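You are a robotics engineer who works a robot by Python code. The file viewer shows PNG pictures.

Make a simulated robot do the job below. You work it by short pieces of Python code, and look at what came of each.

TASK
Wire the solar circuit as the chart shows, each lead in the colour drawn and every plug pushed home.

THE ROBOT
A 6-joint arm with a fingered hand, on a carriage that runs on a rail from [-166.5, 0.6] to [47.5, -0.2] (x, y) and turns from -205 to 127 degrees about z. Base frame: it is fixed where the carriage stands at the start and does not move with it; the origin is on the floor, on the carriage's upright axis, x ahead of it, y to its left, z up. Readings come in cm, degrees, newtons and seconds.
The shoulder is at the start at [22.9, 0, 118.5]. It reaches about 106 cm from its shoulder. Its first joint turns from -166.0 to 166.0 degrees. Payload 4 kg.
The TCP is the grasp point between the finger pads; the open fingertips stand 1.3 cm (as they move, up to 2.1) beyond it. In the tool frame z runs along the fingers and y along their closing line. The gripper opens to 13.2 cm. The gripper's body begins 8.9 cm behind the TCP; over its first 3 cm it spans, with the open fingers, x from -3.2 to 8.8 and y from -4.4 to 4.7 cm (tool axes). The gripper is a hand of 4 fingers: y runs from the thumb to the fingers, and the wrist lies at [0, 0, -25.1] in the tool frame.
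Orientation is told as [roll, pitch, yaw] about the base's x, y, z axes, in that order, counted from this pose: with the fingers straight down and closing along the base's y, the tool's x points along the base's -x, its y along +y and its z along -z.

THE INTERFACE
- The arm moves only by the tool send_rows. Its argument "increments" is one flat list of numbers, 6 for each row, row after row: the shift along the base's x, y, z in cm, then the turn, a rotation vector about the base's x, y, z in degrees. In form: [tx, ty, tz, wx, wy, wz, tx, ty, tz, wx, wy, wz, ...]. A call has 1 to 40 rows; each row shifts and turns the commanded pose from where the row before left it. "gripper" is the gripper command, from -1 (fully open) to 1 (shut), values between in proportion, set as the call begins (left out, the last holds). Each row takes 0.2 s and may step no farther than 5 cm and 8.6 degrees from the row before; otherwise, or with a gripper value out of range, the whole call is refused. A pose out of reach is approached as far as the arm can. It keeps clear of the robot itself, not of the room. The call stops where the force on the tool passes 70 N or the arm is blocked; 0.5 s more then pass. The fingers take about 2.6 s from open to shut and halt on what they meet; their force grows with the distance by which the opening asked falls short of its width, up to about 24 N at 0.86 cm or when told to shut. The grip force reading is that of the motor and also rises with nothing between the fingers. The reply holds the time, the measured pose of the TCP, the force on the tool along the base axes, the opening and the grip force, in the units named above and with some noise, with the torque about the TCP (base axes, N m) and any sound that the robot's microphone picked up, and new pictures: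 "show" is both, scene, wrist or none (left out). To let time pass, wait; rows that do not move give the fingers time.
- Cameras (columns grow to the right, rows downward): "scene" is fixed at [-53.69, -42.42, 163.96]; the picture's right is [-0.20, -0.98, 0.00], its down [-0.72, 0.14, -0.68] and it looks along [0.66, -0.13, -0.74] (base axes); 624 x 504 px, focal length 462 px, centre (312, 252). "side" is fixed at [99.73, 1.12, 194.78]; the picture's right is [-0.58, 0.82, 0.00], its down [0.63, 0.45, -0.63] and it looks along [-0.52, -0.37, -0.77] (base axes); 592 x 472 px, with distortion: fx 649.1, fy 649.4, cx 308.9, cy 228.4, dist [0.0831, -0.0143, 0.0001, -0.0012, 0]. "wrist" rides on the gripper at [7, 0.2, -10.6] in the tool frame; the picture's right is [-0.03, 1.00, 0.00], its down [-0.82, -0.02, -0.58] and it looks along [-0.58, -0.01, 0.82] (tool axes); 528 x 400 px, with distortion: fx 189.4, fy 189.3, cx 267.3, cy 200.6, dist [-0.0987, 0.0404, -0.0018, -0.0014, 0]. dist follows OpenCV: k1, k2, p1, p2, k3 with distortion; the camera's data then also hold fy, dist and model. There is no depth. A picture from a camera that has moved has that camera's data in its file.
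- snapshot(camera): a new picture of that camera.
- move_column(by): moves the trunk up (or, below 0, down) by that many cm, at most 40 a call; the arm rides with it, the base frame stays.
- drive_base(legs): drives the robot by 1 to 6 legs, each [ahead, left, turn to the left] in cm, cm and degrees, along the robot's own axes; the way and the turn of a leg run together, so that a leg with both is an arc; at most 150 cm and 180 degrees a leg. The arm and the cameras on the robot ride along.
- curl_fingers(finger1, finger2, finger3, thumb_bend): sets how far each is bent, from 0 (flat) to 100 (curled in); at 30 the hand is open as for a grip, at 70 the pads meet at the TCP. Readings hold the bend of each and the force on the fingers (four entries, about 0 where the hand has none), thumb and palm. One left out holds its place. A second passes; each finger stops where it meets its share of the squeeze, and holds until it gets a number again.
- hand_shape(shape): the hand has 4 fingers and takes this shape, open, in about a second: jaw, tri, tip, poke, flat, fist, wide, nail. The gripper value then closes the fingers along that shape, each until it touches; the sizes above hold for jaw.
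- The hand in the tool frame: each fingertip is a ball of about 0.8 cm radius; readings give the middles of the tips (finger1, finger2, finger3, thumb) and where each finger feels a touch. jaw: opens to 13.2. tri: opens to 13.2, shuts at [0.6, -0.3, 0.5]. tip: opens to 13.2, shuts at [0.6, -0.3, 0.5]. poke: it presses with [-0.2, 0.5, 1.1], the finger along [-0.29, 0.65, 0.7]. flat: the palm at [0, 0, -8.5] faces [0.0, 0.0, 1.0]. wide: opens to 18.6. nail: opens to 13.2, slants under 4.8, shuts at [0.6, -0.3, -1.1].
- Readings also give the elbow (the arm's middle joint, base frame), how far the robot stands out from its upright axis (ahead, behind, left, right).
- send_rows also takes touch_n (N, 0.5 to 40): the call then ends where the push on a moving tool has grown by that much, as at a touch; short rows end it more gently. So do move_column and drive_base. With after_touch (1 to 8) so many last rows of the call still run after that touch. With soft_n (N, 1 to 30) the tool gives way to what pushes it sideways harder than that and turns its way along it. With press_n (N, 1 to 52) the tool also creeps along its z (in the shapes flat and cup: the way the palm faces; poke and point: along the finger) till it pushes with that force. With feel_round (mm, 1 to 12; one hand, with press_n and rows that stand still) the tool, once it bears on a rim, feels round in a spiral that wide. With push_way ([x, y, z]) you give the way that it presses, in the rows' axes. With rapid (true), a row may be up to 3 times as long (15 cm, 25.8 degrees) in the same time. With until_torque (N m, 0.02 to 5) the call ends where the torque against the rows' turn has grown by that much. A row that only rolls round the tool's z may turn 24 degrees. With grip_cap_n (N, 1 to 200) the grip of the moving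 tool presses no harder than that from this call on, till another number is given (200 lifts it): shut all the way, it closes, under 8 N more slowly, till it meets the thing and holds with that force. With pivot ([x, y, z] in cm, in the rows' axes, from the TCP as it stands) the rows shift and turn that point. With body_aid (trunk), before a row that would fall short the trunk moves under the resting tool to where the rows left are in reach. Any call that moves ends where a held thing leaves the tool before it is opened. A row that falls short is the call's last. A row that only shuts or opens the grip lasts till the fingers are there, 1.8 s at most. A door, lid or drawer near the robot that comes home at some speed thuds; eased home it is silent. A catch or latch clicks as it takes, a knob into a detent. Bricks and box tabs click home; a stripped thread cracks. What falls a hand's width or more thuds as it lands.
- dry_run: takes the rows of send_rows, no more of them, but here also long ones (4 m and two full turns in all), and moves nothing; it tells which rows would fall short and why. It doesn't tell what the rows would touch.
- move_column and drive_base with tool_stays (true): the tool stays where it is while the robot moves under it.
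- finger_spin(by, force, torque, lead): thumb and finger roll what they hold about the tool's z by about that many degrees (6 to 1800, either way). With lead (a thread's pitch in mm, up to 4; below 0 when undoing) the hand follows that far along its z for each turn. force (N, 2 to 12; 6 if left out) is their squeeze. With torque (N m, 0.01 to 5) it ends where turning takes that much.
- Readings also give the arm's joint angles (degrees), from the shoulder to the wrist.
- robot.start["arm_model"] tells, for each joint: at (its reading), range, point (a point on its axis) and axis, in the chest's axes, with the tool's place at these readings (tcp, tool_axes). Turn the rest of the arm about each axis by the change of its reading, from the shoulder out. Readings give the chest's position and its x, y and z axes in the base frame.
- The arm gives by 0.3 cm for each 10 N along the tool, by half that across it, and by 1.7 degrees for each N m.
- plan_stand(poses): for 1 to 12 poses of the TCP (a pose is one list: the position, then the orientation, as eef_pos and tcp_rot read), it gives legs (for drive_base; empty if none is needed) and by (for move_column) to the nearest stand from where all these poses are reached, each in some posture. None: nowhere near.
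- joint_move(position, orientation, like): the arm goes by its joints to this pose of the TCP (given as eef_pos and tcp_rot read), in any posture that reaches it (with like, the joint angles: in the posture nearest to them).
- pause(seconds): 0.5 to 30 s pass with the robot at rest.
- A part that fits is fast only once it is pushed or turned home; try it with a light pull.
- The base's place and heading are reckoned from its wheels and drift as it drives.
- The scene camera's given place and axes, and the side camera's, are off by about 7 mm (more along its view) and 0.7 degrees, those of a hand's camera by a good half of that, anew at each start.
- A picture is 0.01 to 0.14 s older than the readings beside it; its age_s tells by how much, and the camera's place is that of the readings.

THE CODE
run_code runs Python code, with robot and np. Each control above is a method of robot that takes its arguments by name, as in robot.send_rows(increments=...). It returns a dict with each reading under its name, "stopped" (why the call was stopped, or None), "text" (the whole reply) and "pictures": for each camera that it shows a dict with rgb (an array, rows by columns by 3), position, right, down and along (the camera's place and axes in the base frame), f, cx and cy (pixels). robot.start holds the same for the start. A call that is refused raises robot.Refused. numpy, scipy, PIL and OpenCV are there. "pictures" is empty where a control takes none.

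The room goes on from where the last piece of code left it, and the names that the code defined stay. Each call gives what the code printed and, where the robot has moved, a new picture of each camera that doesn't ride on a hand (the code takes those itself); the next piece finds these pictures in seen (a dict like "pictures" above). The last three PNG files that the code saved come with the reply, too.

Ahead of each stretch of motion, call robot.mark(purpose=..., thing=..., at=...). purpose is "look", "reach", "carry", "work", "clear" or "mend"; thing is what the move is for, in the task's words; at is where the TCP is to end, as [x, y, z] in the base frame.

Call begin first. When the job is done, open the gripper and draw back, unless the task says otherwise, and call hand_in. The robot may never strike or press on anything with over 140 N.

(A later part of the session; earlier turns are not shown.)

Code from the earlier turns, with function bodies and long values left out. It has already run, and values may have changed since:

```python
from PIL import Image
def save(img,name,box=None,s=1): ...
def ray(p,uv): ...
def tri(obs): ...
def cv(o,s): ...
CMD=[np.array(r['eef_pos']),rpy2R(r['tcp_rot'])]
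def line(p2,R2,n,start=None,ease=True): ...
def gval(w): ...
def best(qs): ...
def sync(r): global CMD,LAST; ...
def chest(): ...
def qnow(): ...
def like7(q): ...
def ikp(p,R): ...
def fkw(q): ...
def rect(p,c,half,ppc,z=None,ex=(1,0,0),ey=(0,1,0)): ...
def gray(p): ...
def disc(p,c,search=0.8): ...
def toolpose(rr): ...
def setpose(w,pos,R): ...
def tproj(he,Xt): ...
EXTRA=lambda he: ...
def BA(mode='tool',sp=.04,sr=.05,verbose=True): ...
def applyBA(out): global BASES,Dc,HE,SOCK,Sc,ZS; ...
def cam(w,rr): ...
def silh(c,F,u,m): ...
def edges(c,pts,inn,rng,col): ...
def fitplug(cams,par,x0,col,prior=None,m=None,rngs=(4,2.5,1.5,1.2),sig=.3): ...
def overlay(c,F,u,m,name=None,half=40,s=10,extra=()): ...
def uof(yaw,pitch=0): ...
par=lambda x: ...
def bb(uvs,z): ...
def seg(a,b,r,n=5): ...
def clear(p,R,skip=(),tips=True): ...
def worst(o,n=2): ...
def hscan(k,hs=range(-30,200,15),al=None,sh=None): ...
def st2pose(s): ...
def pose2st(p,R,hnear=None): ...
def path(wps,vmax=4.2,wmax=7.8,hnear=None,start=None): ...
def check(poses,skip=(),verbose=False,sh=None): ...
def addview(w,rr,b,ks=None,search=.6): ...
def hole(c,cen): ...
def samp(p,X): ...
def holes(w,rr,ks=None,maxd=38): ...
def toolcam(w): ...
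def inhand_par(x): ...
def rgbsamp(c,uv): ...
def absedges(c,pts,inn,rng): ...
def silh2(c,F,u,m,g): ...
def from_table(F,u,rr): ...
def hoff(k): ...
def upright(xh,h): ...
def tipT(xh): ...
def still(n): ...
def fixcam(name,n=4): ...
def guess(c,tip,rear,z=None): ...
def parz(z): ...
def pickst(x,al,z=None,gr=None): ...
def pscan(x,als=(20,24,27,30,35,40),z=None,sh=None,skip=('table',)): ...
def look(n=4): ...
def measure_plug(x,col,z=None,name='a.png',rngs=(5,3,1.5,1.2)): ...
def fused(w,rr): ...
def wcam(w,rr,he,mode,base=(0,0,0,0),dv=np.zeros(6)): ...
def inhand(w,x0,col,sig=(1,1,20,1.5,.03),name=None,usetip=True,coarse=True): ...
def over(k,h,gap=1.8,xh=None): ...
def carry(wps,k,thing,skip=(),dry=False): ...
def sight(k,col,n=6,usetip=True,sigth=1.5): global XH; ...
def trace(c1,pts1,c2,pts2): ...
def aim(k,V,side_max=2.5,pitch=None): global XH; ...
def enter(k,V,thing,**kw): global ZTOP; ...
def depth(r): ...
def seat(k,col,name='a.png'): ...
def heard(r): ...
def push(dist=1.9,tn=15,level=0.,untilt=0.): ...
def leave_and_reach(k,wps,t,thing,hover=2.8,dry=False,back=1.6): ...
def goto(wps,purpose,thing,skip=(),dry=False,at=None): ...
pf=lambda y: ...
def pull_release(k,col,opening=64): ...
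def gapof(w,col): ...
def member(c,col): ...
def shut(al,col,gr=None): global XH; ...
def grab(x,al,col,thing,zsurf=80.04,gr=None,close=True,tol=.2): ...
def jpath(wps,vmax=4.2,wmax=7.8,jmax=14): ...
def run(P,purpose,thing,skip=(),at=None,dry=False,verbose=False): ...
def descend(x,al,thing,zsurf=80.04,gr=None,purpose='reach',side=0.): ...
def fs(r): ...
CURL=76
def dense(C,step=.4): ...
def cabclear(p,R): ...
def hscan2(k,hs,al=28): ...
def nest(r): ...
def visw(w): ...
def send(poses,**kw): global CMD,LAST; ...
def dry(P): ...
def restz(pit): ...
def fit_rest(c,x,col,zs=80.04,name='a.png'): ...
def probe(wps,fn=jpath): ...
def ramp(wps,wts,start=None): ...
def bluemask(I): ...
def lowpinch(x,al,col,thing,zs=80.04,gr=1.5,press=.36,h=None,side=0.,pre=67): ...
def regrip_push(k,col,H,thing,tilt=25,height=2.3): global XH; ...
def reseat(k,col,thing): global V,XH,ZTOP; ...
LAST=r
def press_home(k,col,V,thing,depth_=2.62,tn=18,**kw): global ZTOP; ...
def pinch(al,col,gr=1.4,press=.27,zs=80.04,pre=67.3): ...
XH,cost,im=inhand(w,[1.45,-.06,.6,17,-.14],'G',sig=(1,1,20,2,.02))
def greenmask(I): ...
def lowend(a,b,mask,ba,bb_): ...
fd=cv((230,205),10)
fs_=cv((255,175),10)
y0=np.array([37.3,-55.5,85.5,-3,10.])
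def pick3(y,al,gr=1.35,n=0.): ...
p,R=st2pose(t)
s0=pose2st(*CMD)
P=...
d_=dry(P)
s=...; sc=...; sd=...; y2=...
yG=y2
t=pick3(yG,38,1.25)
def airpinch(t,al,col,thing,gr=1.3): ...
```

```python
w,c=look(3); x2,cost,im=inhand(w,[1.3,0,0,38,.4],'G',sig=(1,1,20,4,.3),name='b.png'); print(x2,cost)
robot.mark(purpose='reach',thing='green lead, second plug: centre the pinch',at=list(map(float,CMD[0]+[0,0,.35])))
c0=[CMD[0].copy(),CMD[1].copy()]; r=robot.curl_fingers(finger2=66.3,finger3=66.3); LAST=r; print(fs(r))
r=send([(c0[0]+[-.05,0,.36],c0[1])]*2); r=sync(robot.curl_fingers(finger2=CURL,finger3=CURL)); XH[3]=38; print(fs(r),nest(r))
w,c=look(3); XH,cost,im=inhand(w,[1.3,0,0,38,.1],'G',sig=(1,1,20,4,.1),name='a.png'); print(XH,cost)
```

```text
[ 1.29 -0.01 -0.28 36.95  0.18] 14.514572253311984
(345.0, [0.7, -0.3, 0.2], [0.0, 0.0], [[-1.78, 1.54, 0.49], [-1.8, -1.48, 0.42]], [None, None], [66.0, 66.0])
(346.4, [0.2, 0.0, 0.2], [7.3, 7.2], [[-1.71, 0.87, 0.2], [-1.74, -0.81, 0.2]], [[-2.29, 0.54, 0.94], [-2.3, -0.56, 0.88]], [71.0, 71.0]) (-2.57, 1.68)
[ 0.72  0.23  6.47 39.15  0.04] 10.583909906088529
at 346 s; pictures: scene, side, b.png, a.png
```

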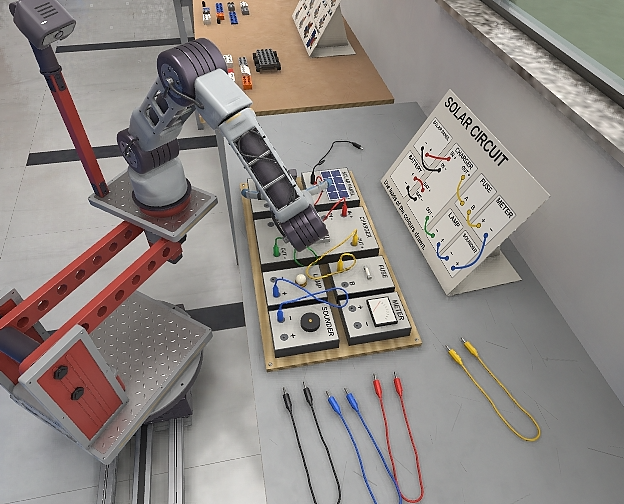

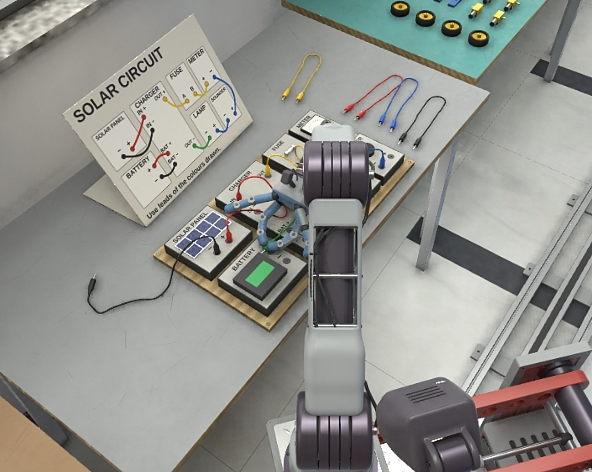

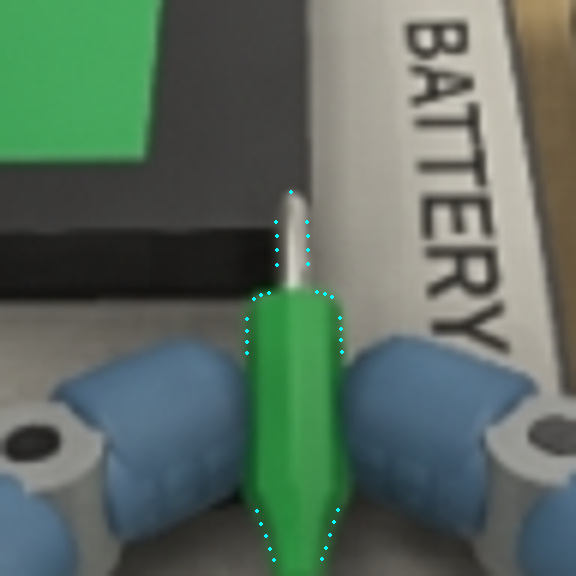

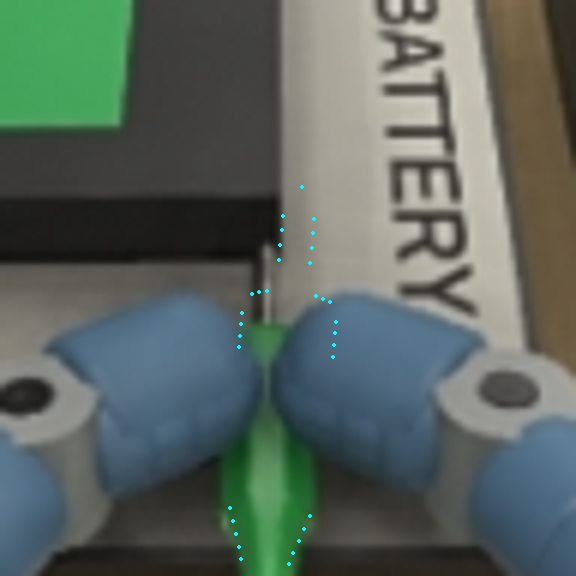

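```python
robot.mark(purpose='mend',thing='green lead, second plug: it slid off the battery corner',at=list(map(float,CMD[0]-[0,0,.6])))
r=sync(robot.curl_fingers(finger2=64.5,finger3=64.5)); print(fs(r))
xG2=measure_plug(np.array([37.5,-55.2,0.]),'G',ZS+.585); w,c=look(3); save(w['rgb'],'b.png',None,2); o=fit_rest(c,xG2,'G',ZS,'c.png')
for al in (18,20,22,25):
    p,R=st2pose(pickst(xG2,al,ZS,1.35)); print(al,np.round(ikp(p,R)),worst(clear(p,R,('table','board','modules')),4))
```

```text
(347.6, [-0.1, -0.4, 0.0], [0.0, 0.0], [[-1.84, 1.77, 0.49], [-1.83, -1.87, 0.49]], [None, None], [64.0, 64.0])
plug [ 36.89 -55.31  -0.01] cost 9.0
[(np.float64(9.8), 0, [36.9, -55.32, 0.04]), (np.float64(10.2), -4, [36.88, -55.32, -0.15]), (np.float64(8.4), -8, [36.85, -55.32, -0.34]), (np.float64(10.3), -12, [36.82, -55.32, -0.36]), (np.float64(14.2), -16, [36.77, -55.32, -0.41])]
18 [106.  42.  91.  35. 111. -64.] [('sink', 0.5), ('lamp', 1.3), ('plug O-', 1.9), ('battery', 2.4)]
20 [106.  41.  92.  34. 110. -64.] [('sink', 1.0), ('plug O-', 2.2), ('lamp', 2.2), ('battery', 2.4)]
22 [106.  40.  92.  34. 108. -64.] [('sink', 1.4), ('battery', 2.4), ('plug O-', 2.4), ('lamp', 3.0)]
25 [105.  38.  93.  33. 106. -63.] [('sink', 2.0), ('battery', 2.4), ('plug O-', 2.9), ('plug S+', 2.9)]
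at 348 s; pictures: scene, side, a.png, b.png, c.png
```

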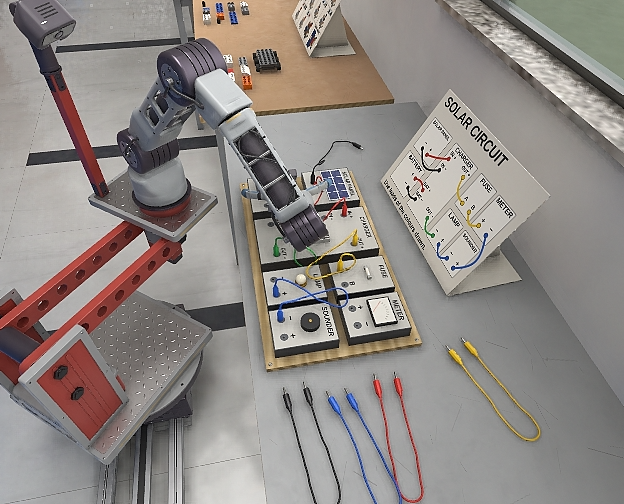

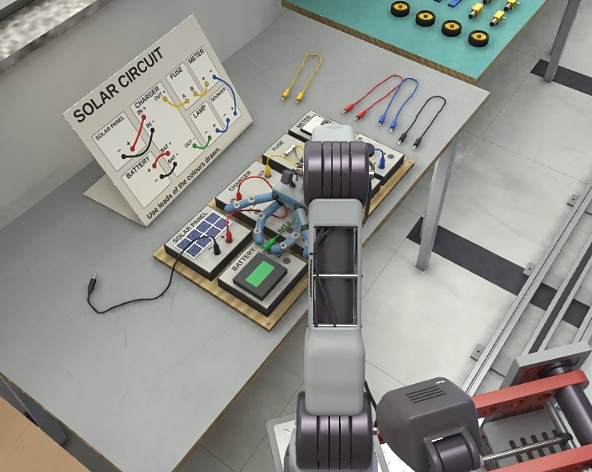

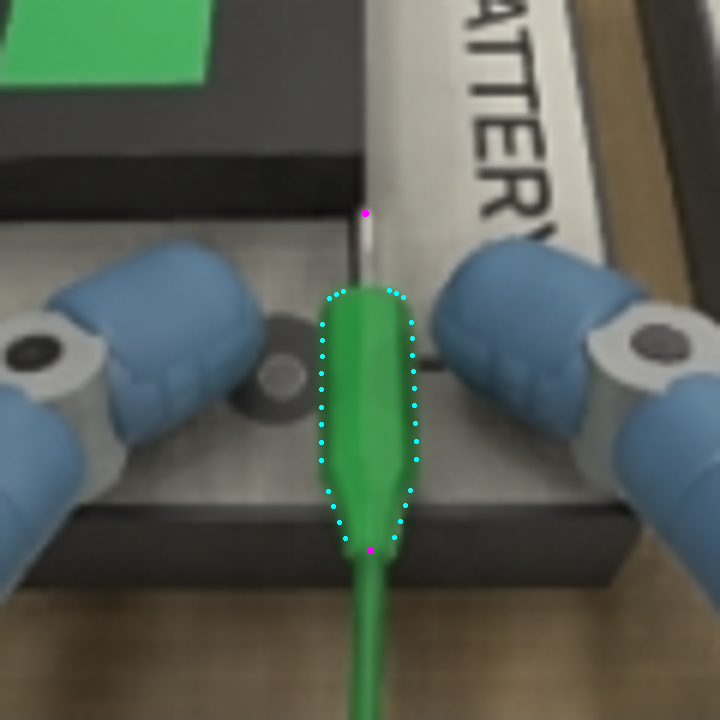

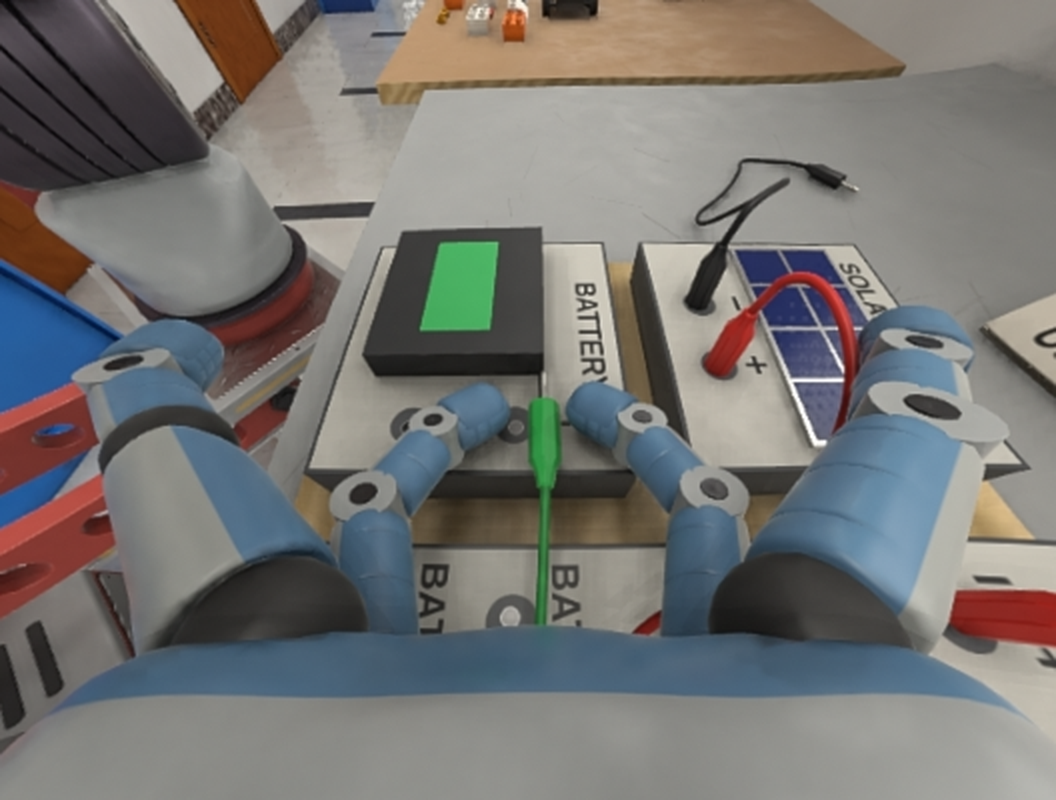

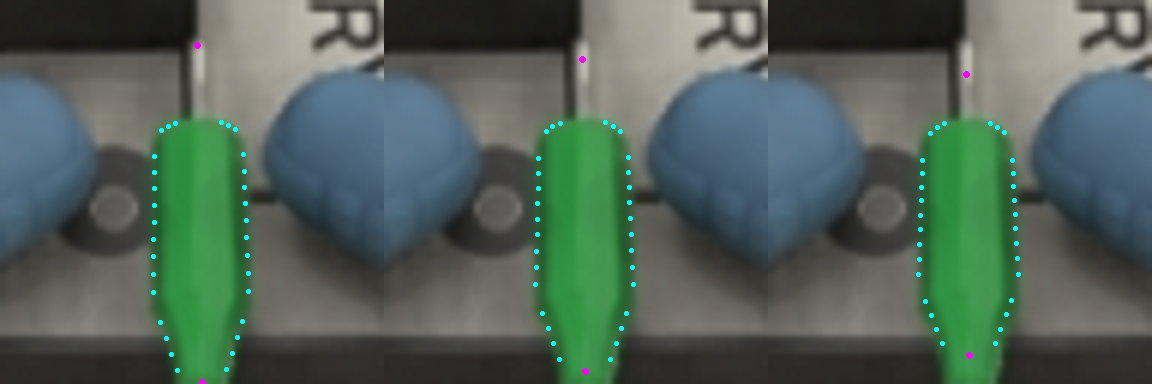

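```python
xG2=o[0][2]; AL=20
z_=descend(xG2,AL,'green lead, second plug',ZS,1.3,purpose='mend'); print(fs(LAST))
if z_<.95: XH[3]=AL; pinch(AL,'G',1.3,press=.17)
```

```text
touch True pinch over surface 0.8 [0.1, -0.2, 1.3] [0.0, 0.4, 0.2, 0.0, 0.0, 0.1] [None, [-2.45, 1.71, 1.02], None, None]
(349.6, [0.1, -0.2, 1.3], [0.4, 0.2], [[-1.84, 1.77, 0.49], [-1.83, -1.87, 0.49]], [[-2.45, 1.71, 1.02], None], [64.0, 64.0])
light (351.2, [-0.5, 0.8, -0.7], [0.2, 0.3], [[-1.81, 1.28, 0.52], [-1.79, -1.35, 0.5]], [None, None], [67.0, 67.0])
pressed False [0.86, 0.26, 3.77] (352.5, [1.0, 0.6, 3.8], [2.9, 1.6], [[-1.81, 1.28, 0.52], [-1.8, -1.18, 0.48]], [[-2.17, 1.09, 1.11], [-2.13, -0.87, 0.66]], [67.0, 67.0])
[0.0, 9.0, 6.5, 0.0, 0.0, 0.0] [[-1.71, 1.18, 0.46], [-1.74, -1.05, 0.32]] [None, [-2.05, 0.71, 0.71], [-1.91, -0.64, 0.55], None]
in hand [ 1.21  0.04 -3.17 20.14 -0.25] 11.2
(353.6, [1.5, -0.6, 2.9], [9.0, 6.5], [[-1.71, 1.18, 0.46], [-1.74, -1.05, 0.32]], [[-2.05, 0.71, 0.71], [-1.91, -0.64, 0.55]], [68.0, 69.0]) (-0.82, 2.23)
at 354 s; pictures: scene, side, a.png
```

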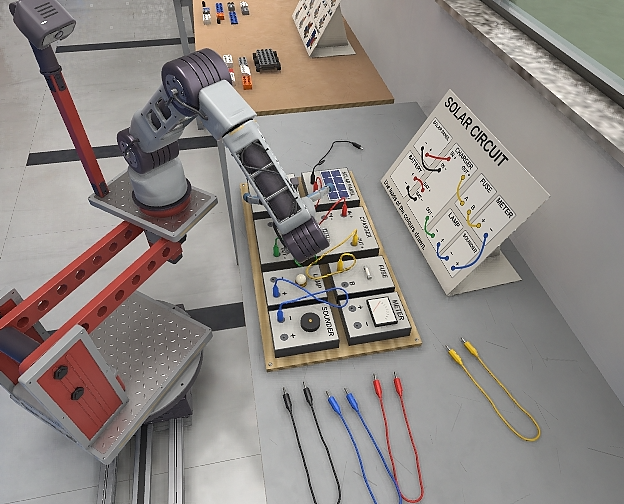

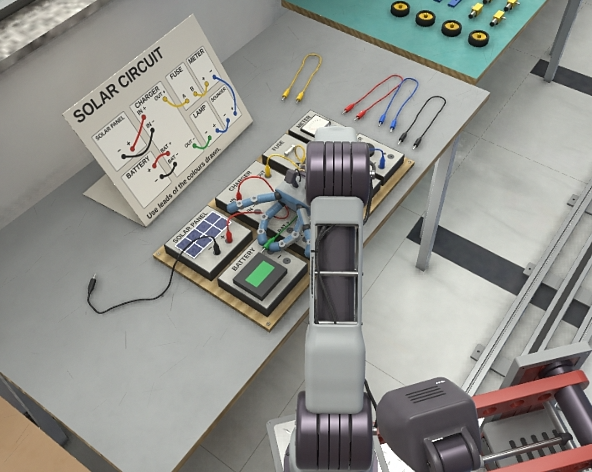

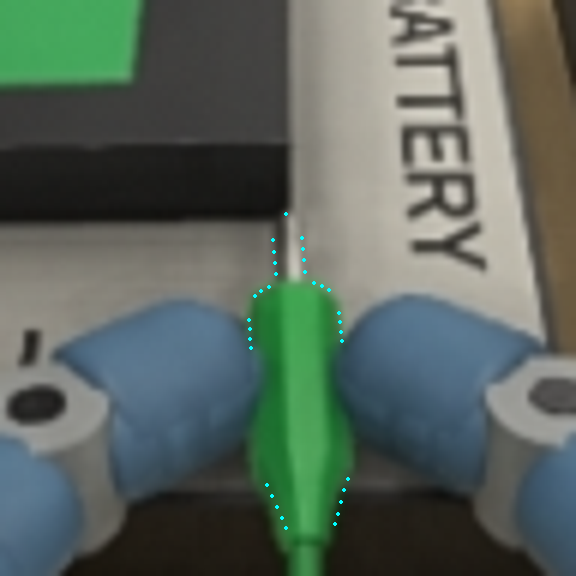

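```python
GR=1.3; hscan2('L-',(45,50,55,60,65),21)
XH[4]=-.2; s0=pose2st(*CMD); tL=over('L-',57,1.4)
P=path([[s0[0]-.4,s0[1],s0[2]+4,s0[3],s0[4]+5],[29,-53,98,16,-40],[19,-49.5,103,45,3],[tL[0]+.8,tL[1],tL[2]+6,57,tL[4]],tL]); d_=dry(P); print(d_)
if d_==['every row is in reach'] and run(P,'carry','green lead, plug for LAMP -'):
    print(fs(LAST),nest(LAST)); V=sight('L-','G',n=2,sigth=2.5)
```

```text
L- 45 (array([ 115,   15,  112,   13,   34, -120]), 35) [('plug O-', 0.4), ('plug L+', 1.8)] {'red S+': (6.4, [1.8, 10.1, -1.3])}
L- 50 (array([ 116,   16,  112,   16,   35, -128]), 35) [('plug O-', 0.6), ('plug L+', 1.6)] {'red S+': (6.9, [1.8, 10.1, -1.3])}
L- 55 (array([ 117,   16,  111,   19,   37, -136]), 36) [('plug O-', 1.0), ('plug L+', 1.3)] {'red S+': (7.5, [1.8, 10.1, -1.3])}
L- 60 (array([ 118,   17,  110,   21,   38, -143]), 29) [('plug O-', 1.0), ('plug L+', 1.0)] {'red S+': (8.3, [1.8, 10.1, -1.3])}
L- 65 (array([ 119,   17,  109,   23,   41, -150]), 22) [('plug L+', 0.7), ('plug O-', 1.1)] {'red S+': (9.1, [1.8, 10.1, -1.3])}
['every row is in reach']
rows 18 margin 2.0 max step 11.0 min|J5| 42.0 end [ 118   14  108   17   42 -136] [('plug O-', 2.2), ('modules', 2.8), ('plug L+', 2.8)]
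NOT MOVED
at 354 s; pictures: scene, side
```

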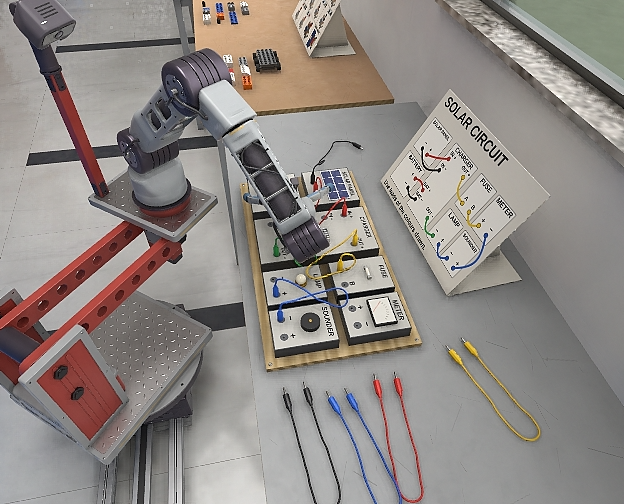

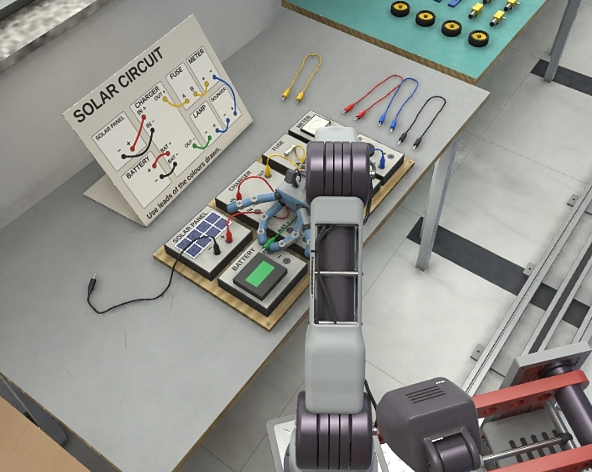

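```python
P=path([[s0[0]-.4,s0[1],s0[2]+3.8,s0[3],s0[4]+7],[29,-53,98,16,-33],[19,-49.5,102.5,45,5],[tL[0]+.8,tL[1],tL[2]+6,57,tL[4]],tL]); d_=dry(P); print(d_)
if d_==['every row is in reach'] and run(P,'carry','green lead, plug for LAMP -'):
    print(fs(LAST),nest(LAST)); V=sight('L-','G',n=2,sigth=2.5)
```

```text
['every row is in reach']
rows 17 margin 6.0 max step 11.0 min|J5| 42.0 end [ 118   14  108   17   42 -136] [('plug O-', 2.2), ('plug L+', 2.8), ('modules', 3.0)]
{'time': 357.7, 'stopped': None, 'contact_force': [1.0, 0.2, -0.6], 'grip_force': 6.2, 'joint angles': [117.4, 14.4, 0.0, 108.2, 17.1, 41.9, -135.7]}
(357.7, [1.0, 0.2, -0.6], [6.4, 6.3], [[-1.71, 1.18, 0.46], [-1.74, -1.05, 0.32]], [[-1.87, 0.63, 0.5], [-1.86, -0.46, 0.51]], [68.0, 69.0]) (-0.33, 2.23)
in hand [ 1.21  0.04 -3.17 20.14 -0.2 ] -> [ 1.17  0.   -1.15 19.89 -0.21] 9.4 disc (array([0.08, 0.04, 0.  ]), 0.01, 0.819)
hole [0.09 0.1  0.  ] 0.79 before [[0.08, 0.12, 0.94, 33.45], [0.1, 0.12, 0.93, 30.17], [0.1, 0.13, 0.96, 31.5], [0.12, 0.12, 0.83, 16.72]]
at 358 s; pictures: scene, side, a.png, b.png
```

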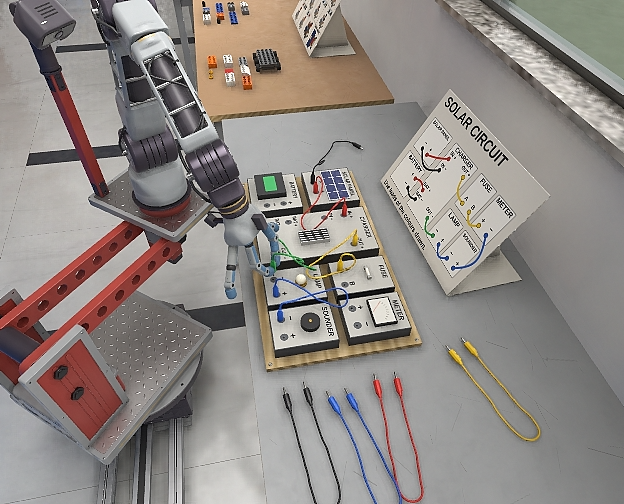

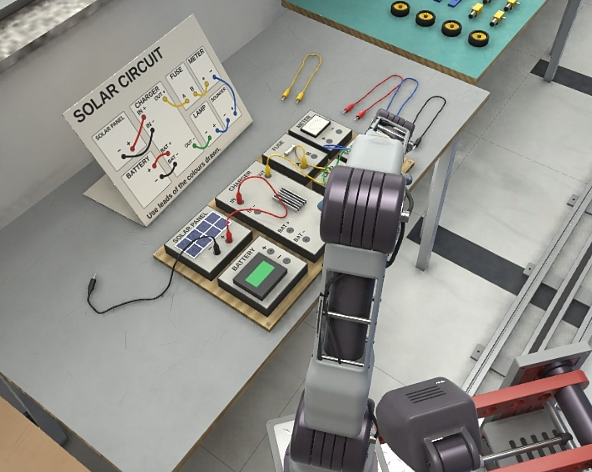

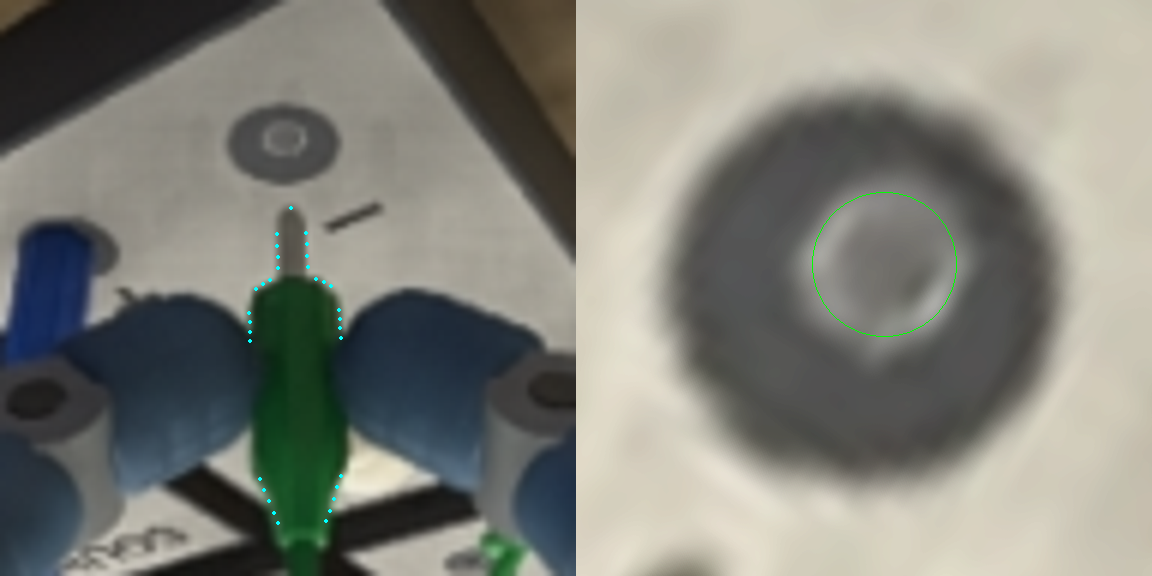

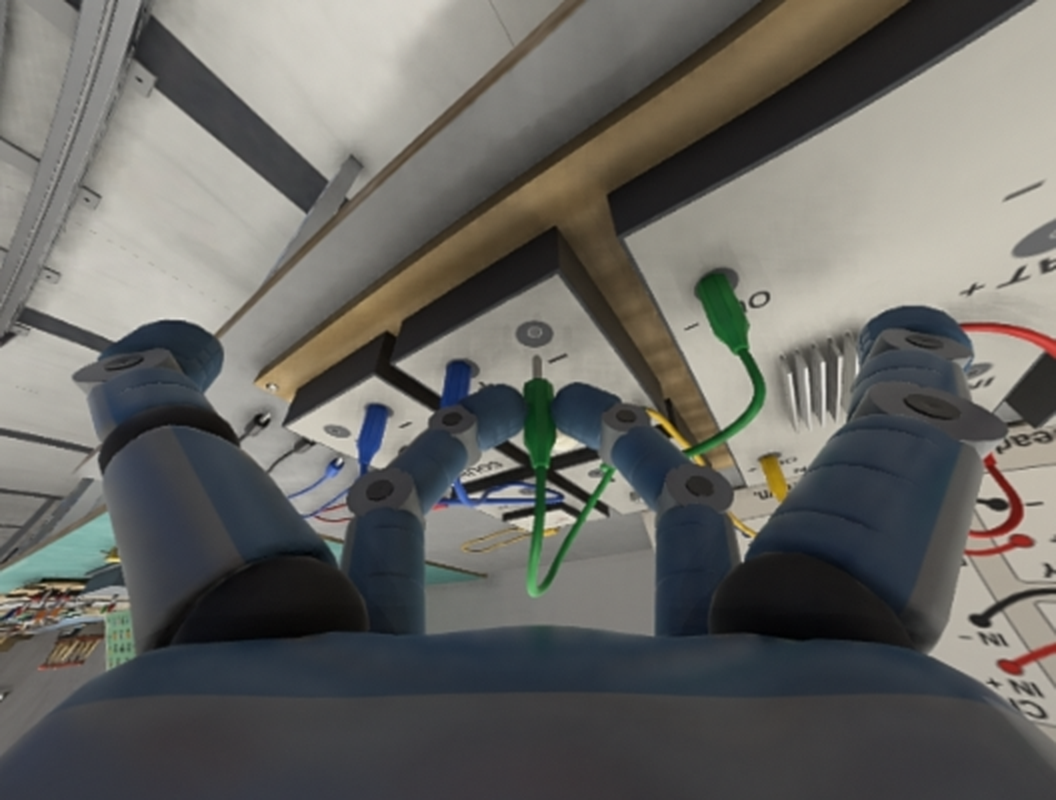

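```python
dep=enter('L-',V,'green lead, plug into LAMP -',side_max=2.5); print(fs(LAST))
if dep>.3:
    r=push(2.6-dep,18,level=.7); print(fs(r)); x2,F=seat('L-','G')
    if heard(r) and F[2]<.2: ok=pull_release('L-','G')
```

```text
shift [-0.02  0.18 -1.27] turn [-0.31 -1.04  0.  ]
depth 0.72 stopped True F [0.7, -0.1, -1.5] fingers [0.1, 6.5, 6.5, 0.0, 0.1, 0.0] []
(360.5, [0.7, -0.1, -1.5], [6.5, 6.5], [[-1.71, 1.18, 0.46], [-1.74, -1.05, 0.32]], [[-1.94, 0.57, 0.48], [-1.93, -0.55, 0.52]], [68.0, 69.0])
depth 1.91 stopped False F [0.8, 0.4, 12.6] fingers [0.1, 9.6, 9.1, 0.0, 0.1, 0.0] ['heard: snap']
None
(362.4, [0.8, 0.4, 12.6], [9.6, 9.1], [[-1.81, 1.2, 0.43], [-1.8, -1.05, 0.34]], [[-1.9, 0.54, 0.37], [-1.86, -0.49, 0.33]], [68.0, 69.0])
in hand [ 0.95  0.09  2.21 20.5  -0.21] body front [ 0.18  0.06 -0.1 ]
pull [-1.27, -1.48, -2.06] []
pull [-1.16, -0.71, -2.58] []
in hand [ 1.15  0.01  0.82 20.55 -0.21] body front [ 0.25  0.22 -0.04]
released [0.1, 0.1, 0.0, 0.0, 0.0, 0.1]
at 366 s; pictures: scene, side, a.png
```

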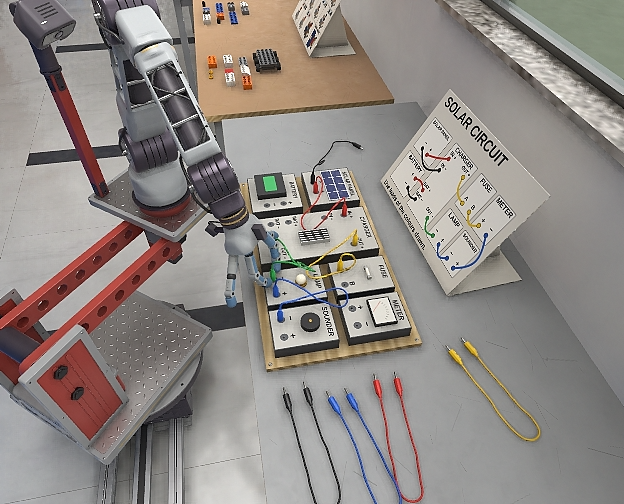

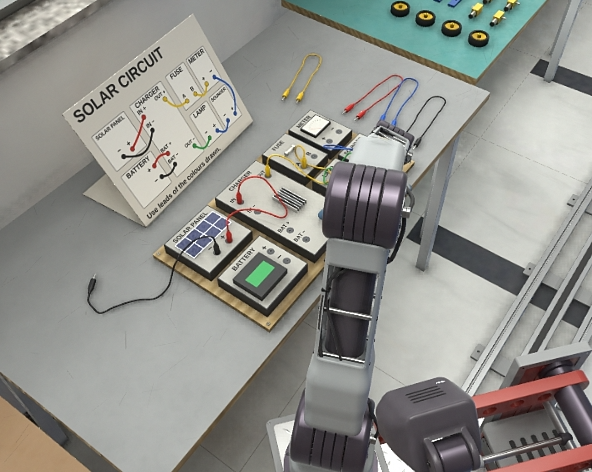

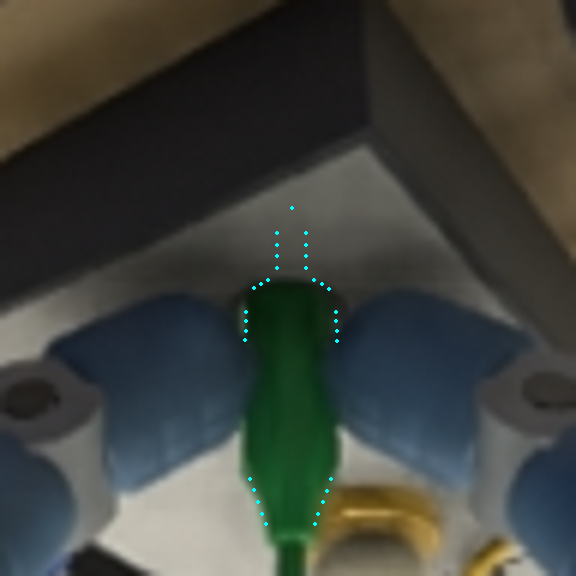

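```python
sc=fixcam('scene',8); sd=fixcam('side',8); save(sd['rgb'],'a.png',(70,160,300,330),5); save(sc['rgb'],'b.png',(290,130,380,245),9)
xK=np.array([62,-81.7,-151.]); xK,s=fitplug([sd,sc],par,xK,'K',rngs=(3,2,1.5,1.2)); print(xK,s.cost)
Image.fromarray(np.hstack([np.array(overlay(k,*par(xK),None,half=18,s=14)) for k in (sc,sd)])).save('c.png')
pscan(xK,(18,20,24))
hscan2('IN-',range(-60,150,15),20)
```

```text
[  61.83  -81.89 -146.66] 22.465100606161094
18 [[27, 36, 112, -89, 70, -124], [27, 36, 112, 91, -70, 56]] [('board', 7.4), ('modules', 8.4), ('solar', 9.8)]
20 [[27, 36, 112, -87, 68, -125], [27, 36, 112, 93, -68, 55]] [('board', 7.3), ('modules', 8.3), ('solar', 9.7)]
24 [[28, 34, 111, -85, 64, -128], [28, 34, 111, 95, -64, 52]] [('board', 7.1), ('modules', 8.1), ('solar', 9.4)]
IN- -60 (array([ 79,  29,  90, -18,  73,  39]), 42) [('plug S+', -1.3), ('plug S-', 1.8)] {'red S+': (-1.1, [1.8, -8.4, -4.3])}
IN- -45 (array([ 77,  26,  95, -21,  67,  27]), 48) [('plug S+', 0.3), ('plug IN+', 0.8)] {'red S+': (-1.2, [-1.8, 4.4, -5.0])}
IN- -30 (array([ 77,  23, 101, -23,  60,  15]), 46) [('plug IN+', -0.3), ('battery', 0.7)] {'red S+': (-0.9, [-1.8, 4.4, -5.0])}
IN- -15 (array([ 77,  19, 106, -25,  53,   3]), 41) [('plug IN+', -0.9), ('battery', 2.1)] {'red S+': (-0.9, [-1.8, 4.7, -3.6])}
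IN- 0 (array([ 78,  16, 110, -25,  47, -12]), 37) [('plug IN+', -0.3), ('solar', 2.1)] {'red S+': (-1.0, [-1.8, -3.4, -0.9])}
IN- 15 (array([ 80,  14, 114, -22,  40, -30]), 33) [('solar', 0.6), ('plug IN+', 0.6)] {'red S+': (-0.4, [-1.8, -3.4, -0.9])}
IN- 30 (array([ 83,  12, 117, -16,  35, -51]), 30) [('solar', 0.5), ('plug IN+', 1.5)] {'red S+': (0.2, [1.8, 5.5, -7.1])}
IN- 45 (array([ 86,  11, 118,  -6,  32, -77]), 29) [('plug S+', 0.4), ('solar', 0.5)] {'red S+': (-0.7, [1.8, 6.4, -6.2])}
IN- 60 (array([  90,   11,  118,    6,   32, -105]), 29) [('plug S+', -1.3), ('sink', 0.1)] {'red S+': (-0.8, [1.8, 8.4, -4.3])}
IN- 75 (array([  93,   12,  117,   16,   35, -130]), 30) [('sink', -0.2), ('plug S+', -0.1)] {'red S+': (-0.6, [-1.8, 4.7, -3.6])}
IN- 90 (array([  96,   14,  114,   22,   40, -151]), 21) [('sink', 0.9), ('plug S+', 2.5)] {'red S+': (-0.5, [-1.8, -4.0, -2.2])}
IN- 105 (array([  98,   16,  110,   25,   47, -169]), 3) [('battery', 0.8), ('sink', 1.1)] {'red S+': (-1.0, [-1.8, -4.7, -3.6])}
IN- 120 (array([ 99,  19, 105,  25,  54, 177]), -5) [('sink', 1.7), ('battery', 1.8)] {'red S+': (-0.9, [-1.8, -4.4, -5.0])}
IN- 135 (array([ 99,  23, 100,  23,  61, 164]), 8) [('plug O+', -0.9), ('plug IN+', 2.4)] {'red S+': (-0.7, [-1.8, -4.4, -5.0])}
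at 366 s; pictures: a.png, b.png, c.png
```

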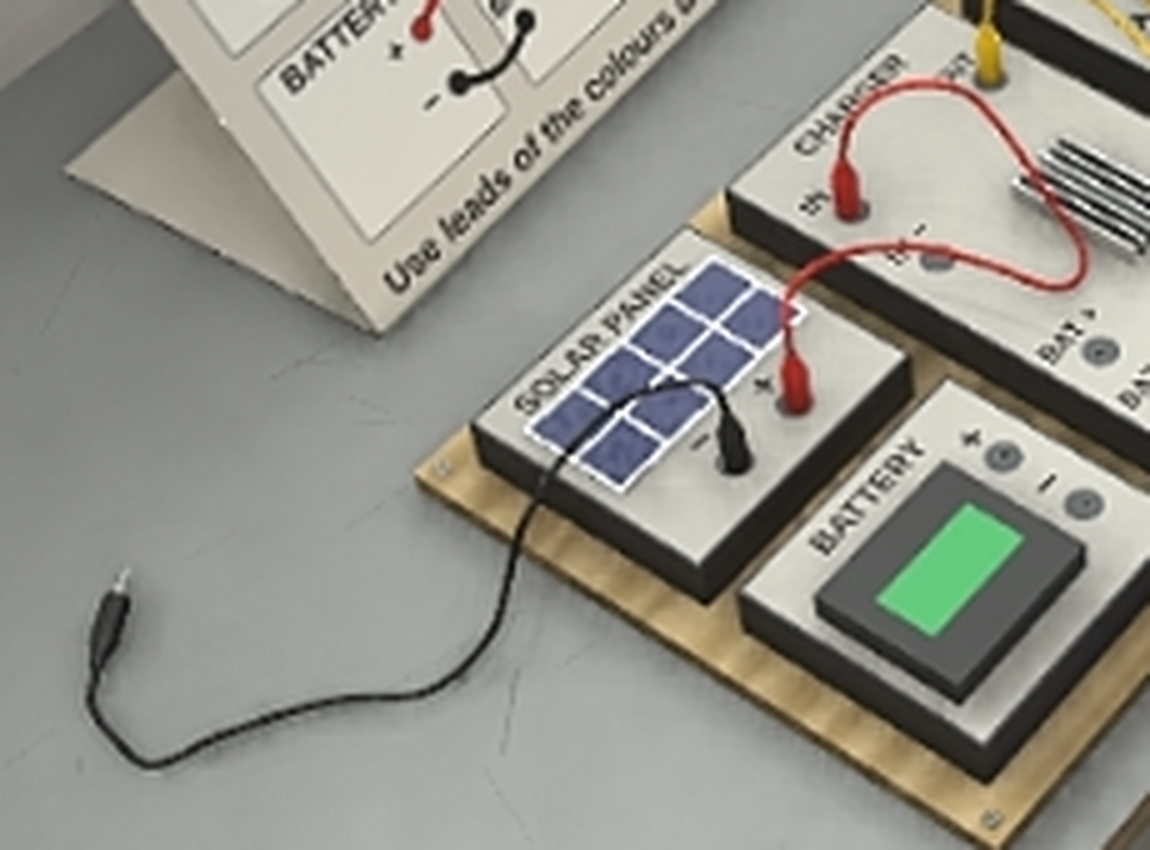

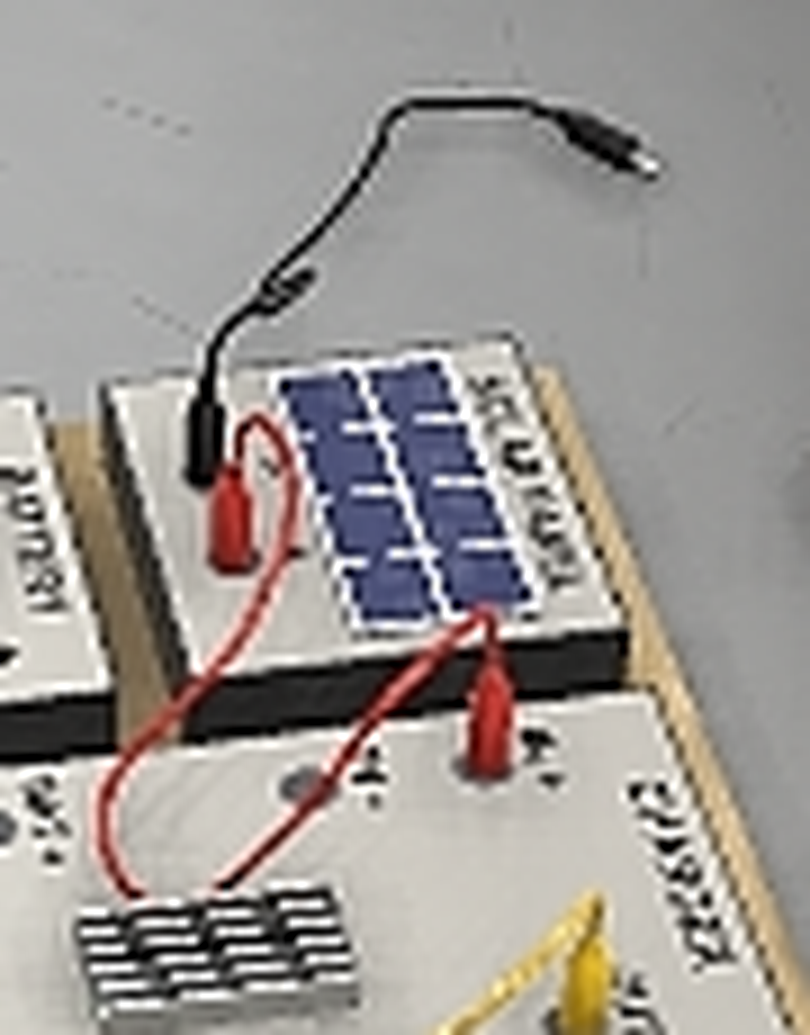

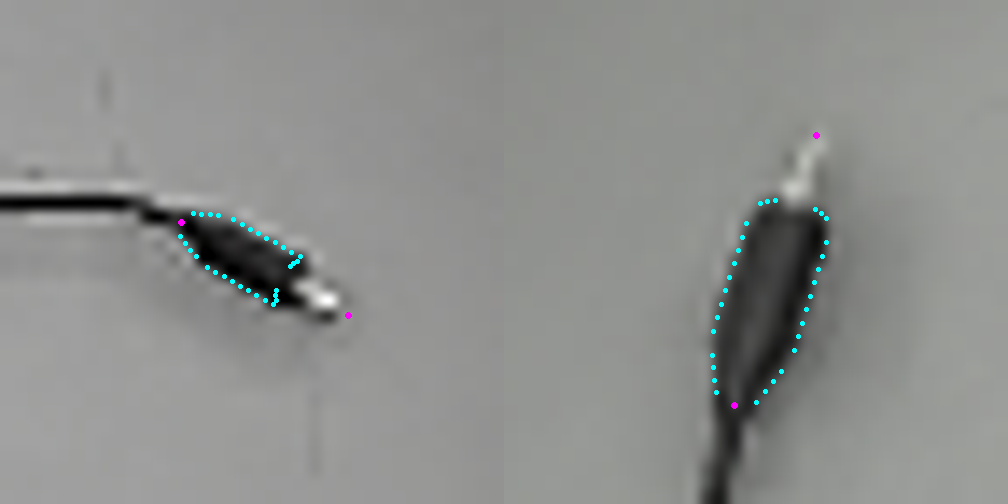

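```python
xK[2]=-148+360; t=pickst(xK,21,gr=1.3); s0=pose2st(*CMD); print(t)
P=jpath([[*(s0[:3]+uof(s0[3])*1.3+[0,0,3.5]),s0[3],s0[4]],[16,-47.5,98,60,15],[42,-63,103,110,-10],[t[0]-1,t[1]+1,t[2]+13,195,-55],[t[0]+.4,t[1]+.3,t[2]+4.2,t[3],t[4]]],vmax=4.6,wmax=8.2)
d_=dry(P); print(d_)
if d_==['every row is in reach'] and run(P,'reach','black lead, second plug',skip=('L-',),at=st2pose(t)[0]):
    xK=measure_plug(xK,'K'); w,c=look(3); save(w['rgb'],'b.png',None,2); o=fit_rest(c,xK,'K',80.04,'c.png')
```

```text
[ 62.93 -81.2   80.84 212.   -69.  ]
['every row is in reach']
rows 26 margin 18.0 max step 10.0 min|J5| 41.0 end [  27   31  110  -83   68 -132] [('plug O-', 1.9), ('modules', 2.9), ('plug L+', 3.2)]
{'time': 371.2, 'stopped': None, 'contact_force': [-0.4, 0.0, 0.0], 'grip_force': 0.0, 'joint angles': [26.8, 31.1, 0.0, 109.8, -82.8, 68.2, -132.2]}
plug [ 61.99 -81.74 213.6 ] cost 4.6
[(np.float64(4.8), 0, [61.98, -81.74, 213.57]), (np.float64(4.6), -4, [62.01, -81.72, 213.7]), (np.float64(5.2), -8, [62.04, -81.7, 213.74]), (np.float64(8.3), -12, [62.07, -81.68, 213.67]), (np.float64(13.6), -16, [62.11, -81.66, 213.72])]
at 371 s; pictures: scene, side, a.png, b.png, c.png
```

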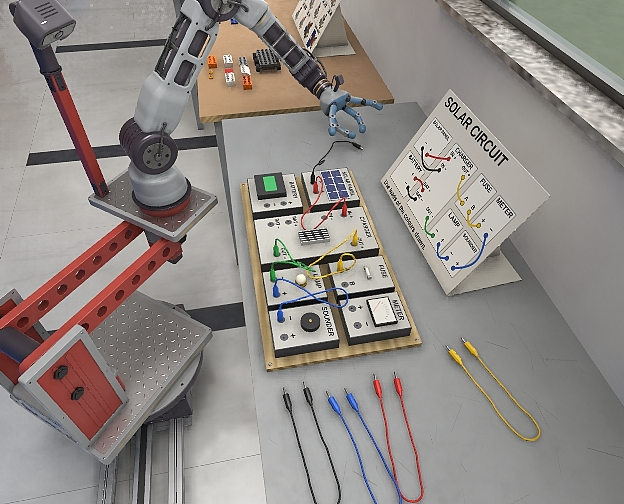

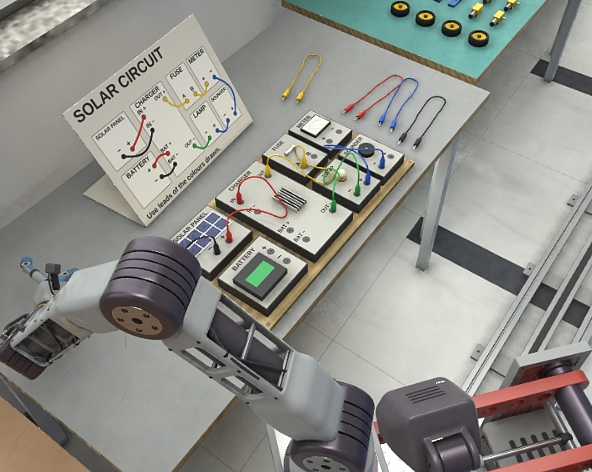

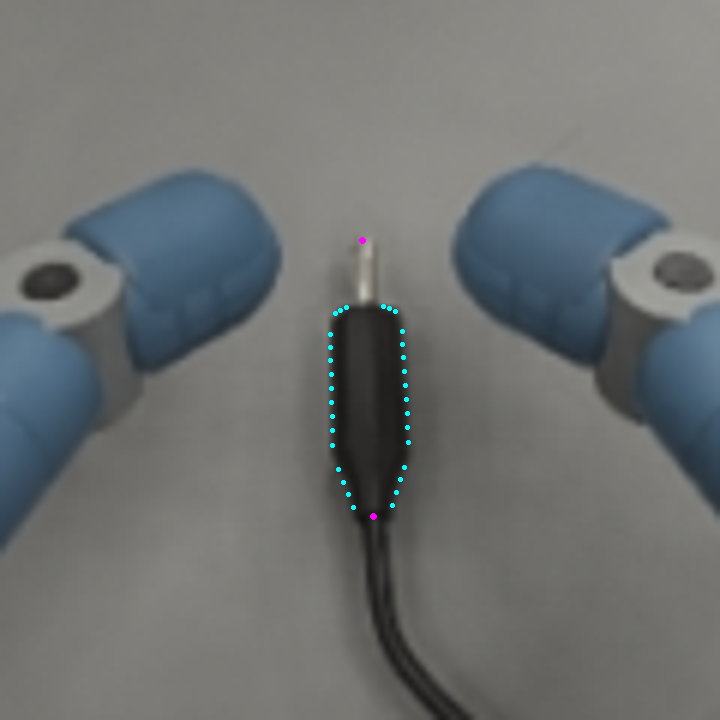

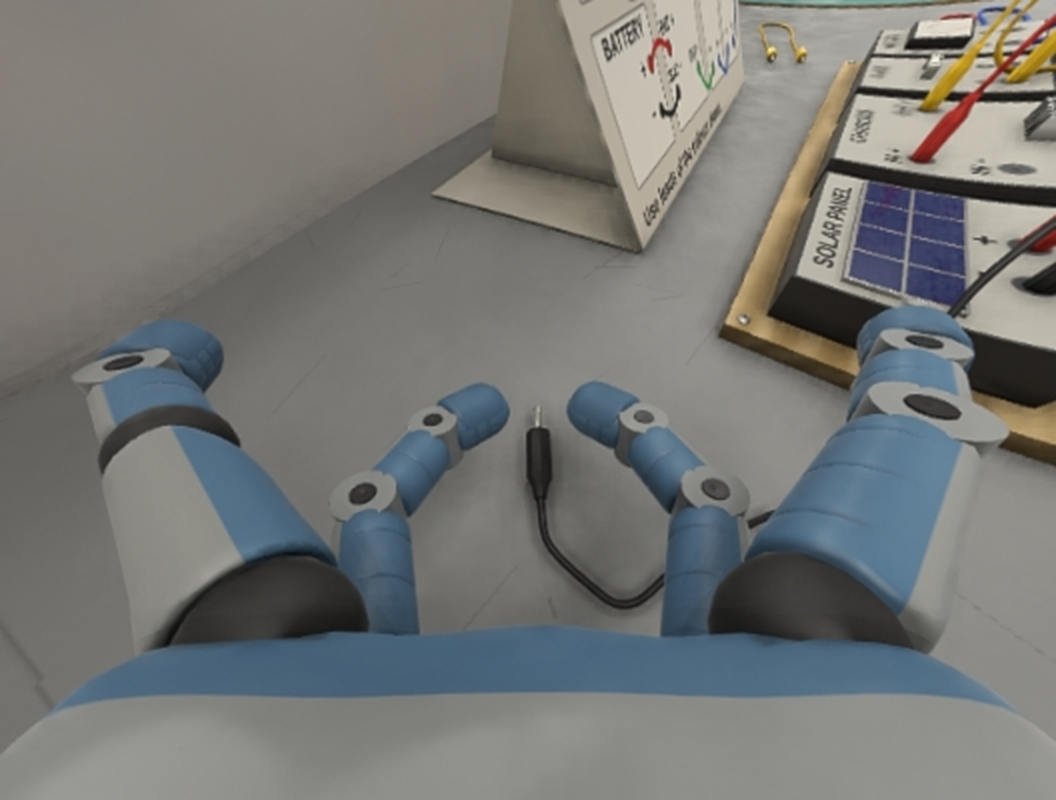

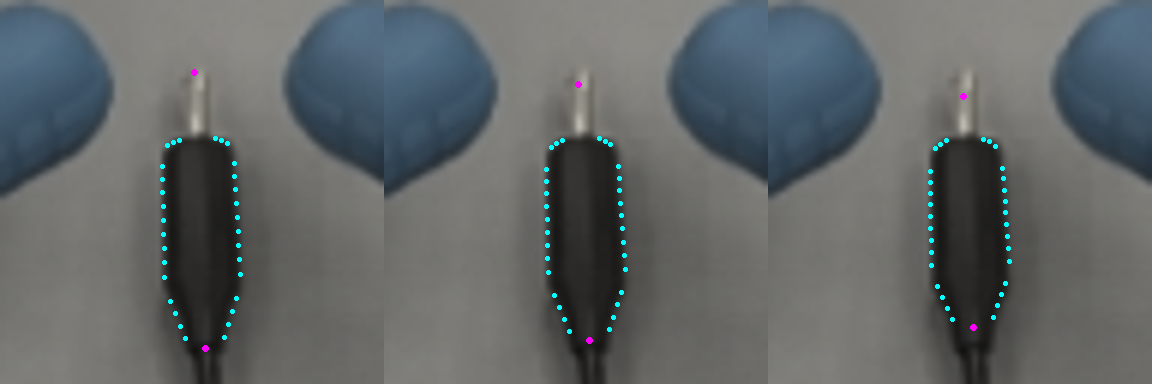

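```python
def plane(c,a,b): n=np.cross(ray(c,a)[0],ray(c,b)[0]); return n/np.linalg.norm(n),n@c['position']/np.linalg.norm(n)
n2,d2=plane(sd,(0,378),(62,470)); E=[]
for uv in ((199,118),(393,99)):
    v=ray(sc,uv)[0]; E.append(sc['position']+v*(d2-n2@sc['position'])/(n2@v))
print(np.array(E))
xK=o[0][2].copy(); xK[2]=212.3; AL=20; p,R=st2pose(pickst(xK,AL,gr=1.35)); wr=p+R@[0,0,-25.1]; print('wrist',wr)
ex=np.interp(-wr[1],[-E[0][1],-E[1][1]],[E[0][0],E[1][0]]); gap=np.hypot(max(ex-wr[0],0),wr[2]-max(E[0][2],E[1][2]))-6.5; print('gap',gap)
if gap>.5:
    z_=descend(xK,AL,'black lead, second plug',80.04,1.35); print(fs(LAST))
    if z_<.95: XH[3]=AL; pinch(AL,'K',1.35,press=.17)
```

```text
[[ 97.11 -33.61  74.72]
 [ 82.59 -99.07  83.55]]
wrist [ 82.96 -68.48  91.3 ]
gap 3.5635993238925003
touch True pinch over surface 0.84 [-0.3, 0.9, 0.3] [0.0, 0.8, 0.2, 0.0, 0.1, 0.1] [None, [-2.38, 1.73, 1.19], None, None]
(374.6, [-0.3, 0.9, 0.3], [0.8, 0.2], [[-1.83, 1.84, 0.57], [-1.86, -1.77, 0.52]], [[-2.38, 1.73, 1.19], None], [64.0, 64.0])
light (376.3, [-1.4, -0.7, 0.4], [0.3, 0.2], [[-1.78, 1.29, 0.6], [-1.83, -1.32, 0.5]], [None, None], [67.0, 67.0])
pressed False [-0.21, 0.25, 3.55] (377.6, [0.9, 0.2, 3.9], [2.1, 2.4], [[-1.77, 1.29, 0.54], [-1.83, -1.32, 0.5]], [[-2.25, 0.94, 0.98], [-2.27, -1.11, 1.2]], [67.0, 67.0])
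[0.0, 8.2, 7.6, 0.0, 0.0, 0.1] [[-1.82, 1.11, 0.43], [-1.81, -1.13, 0.52]] [None, [-2.02, 0.71, 0.75], [-1.87, -0.66, 0.64], None]
in hand [ 1.65  0.   -1.13 19.99 -0.25] 12.4
(378.7, [-0.5, 0.3, 3.7], [8.2, 7.6], [[-1.82, 1.11, 0.43], [-1.81, -1.13, 0.52]], [[-2.02, 0.71, 0.75], [-1.87, -0.66, 0.64]], [68.0, 68.0]) (-0.51, 2.24)
at 379 s; pictures: scene, side, a.png
```

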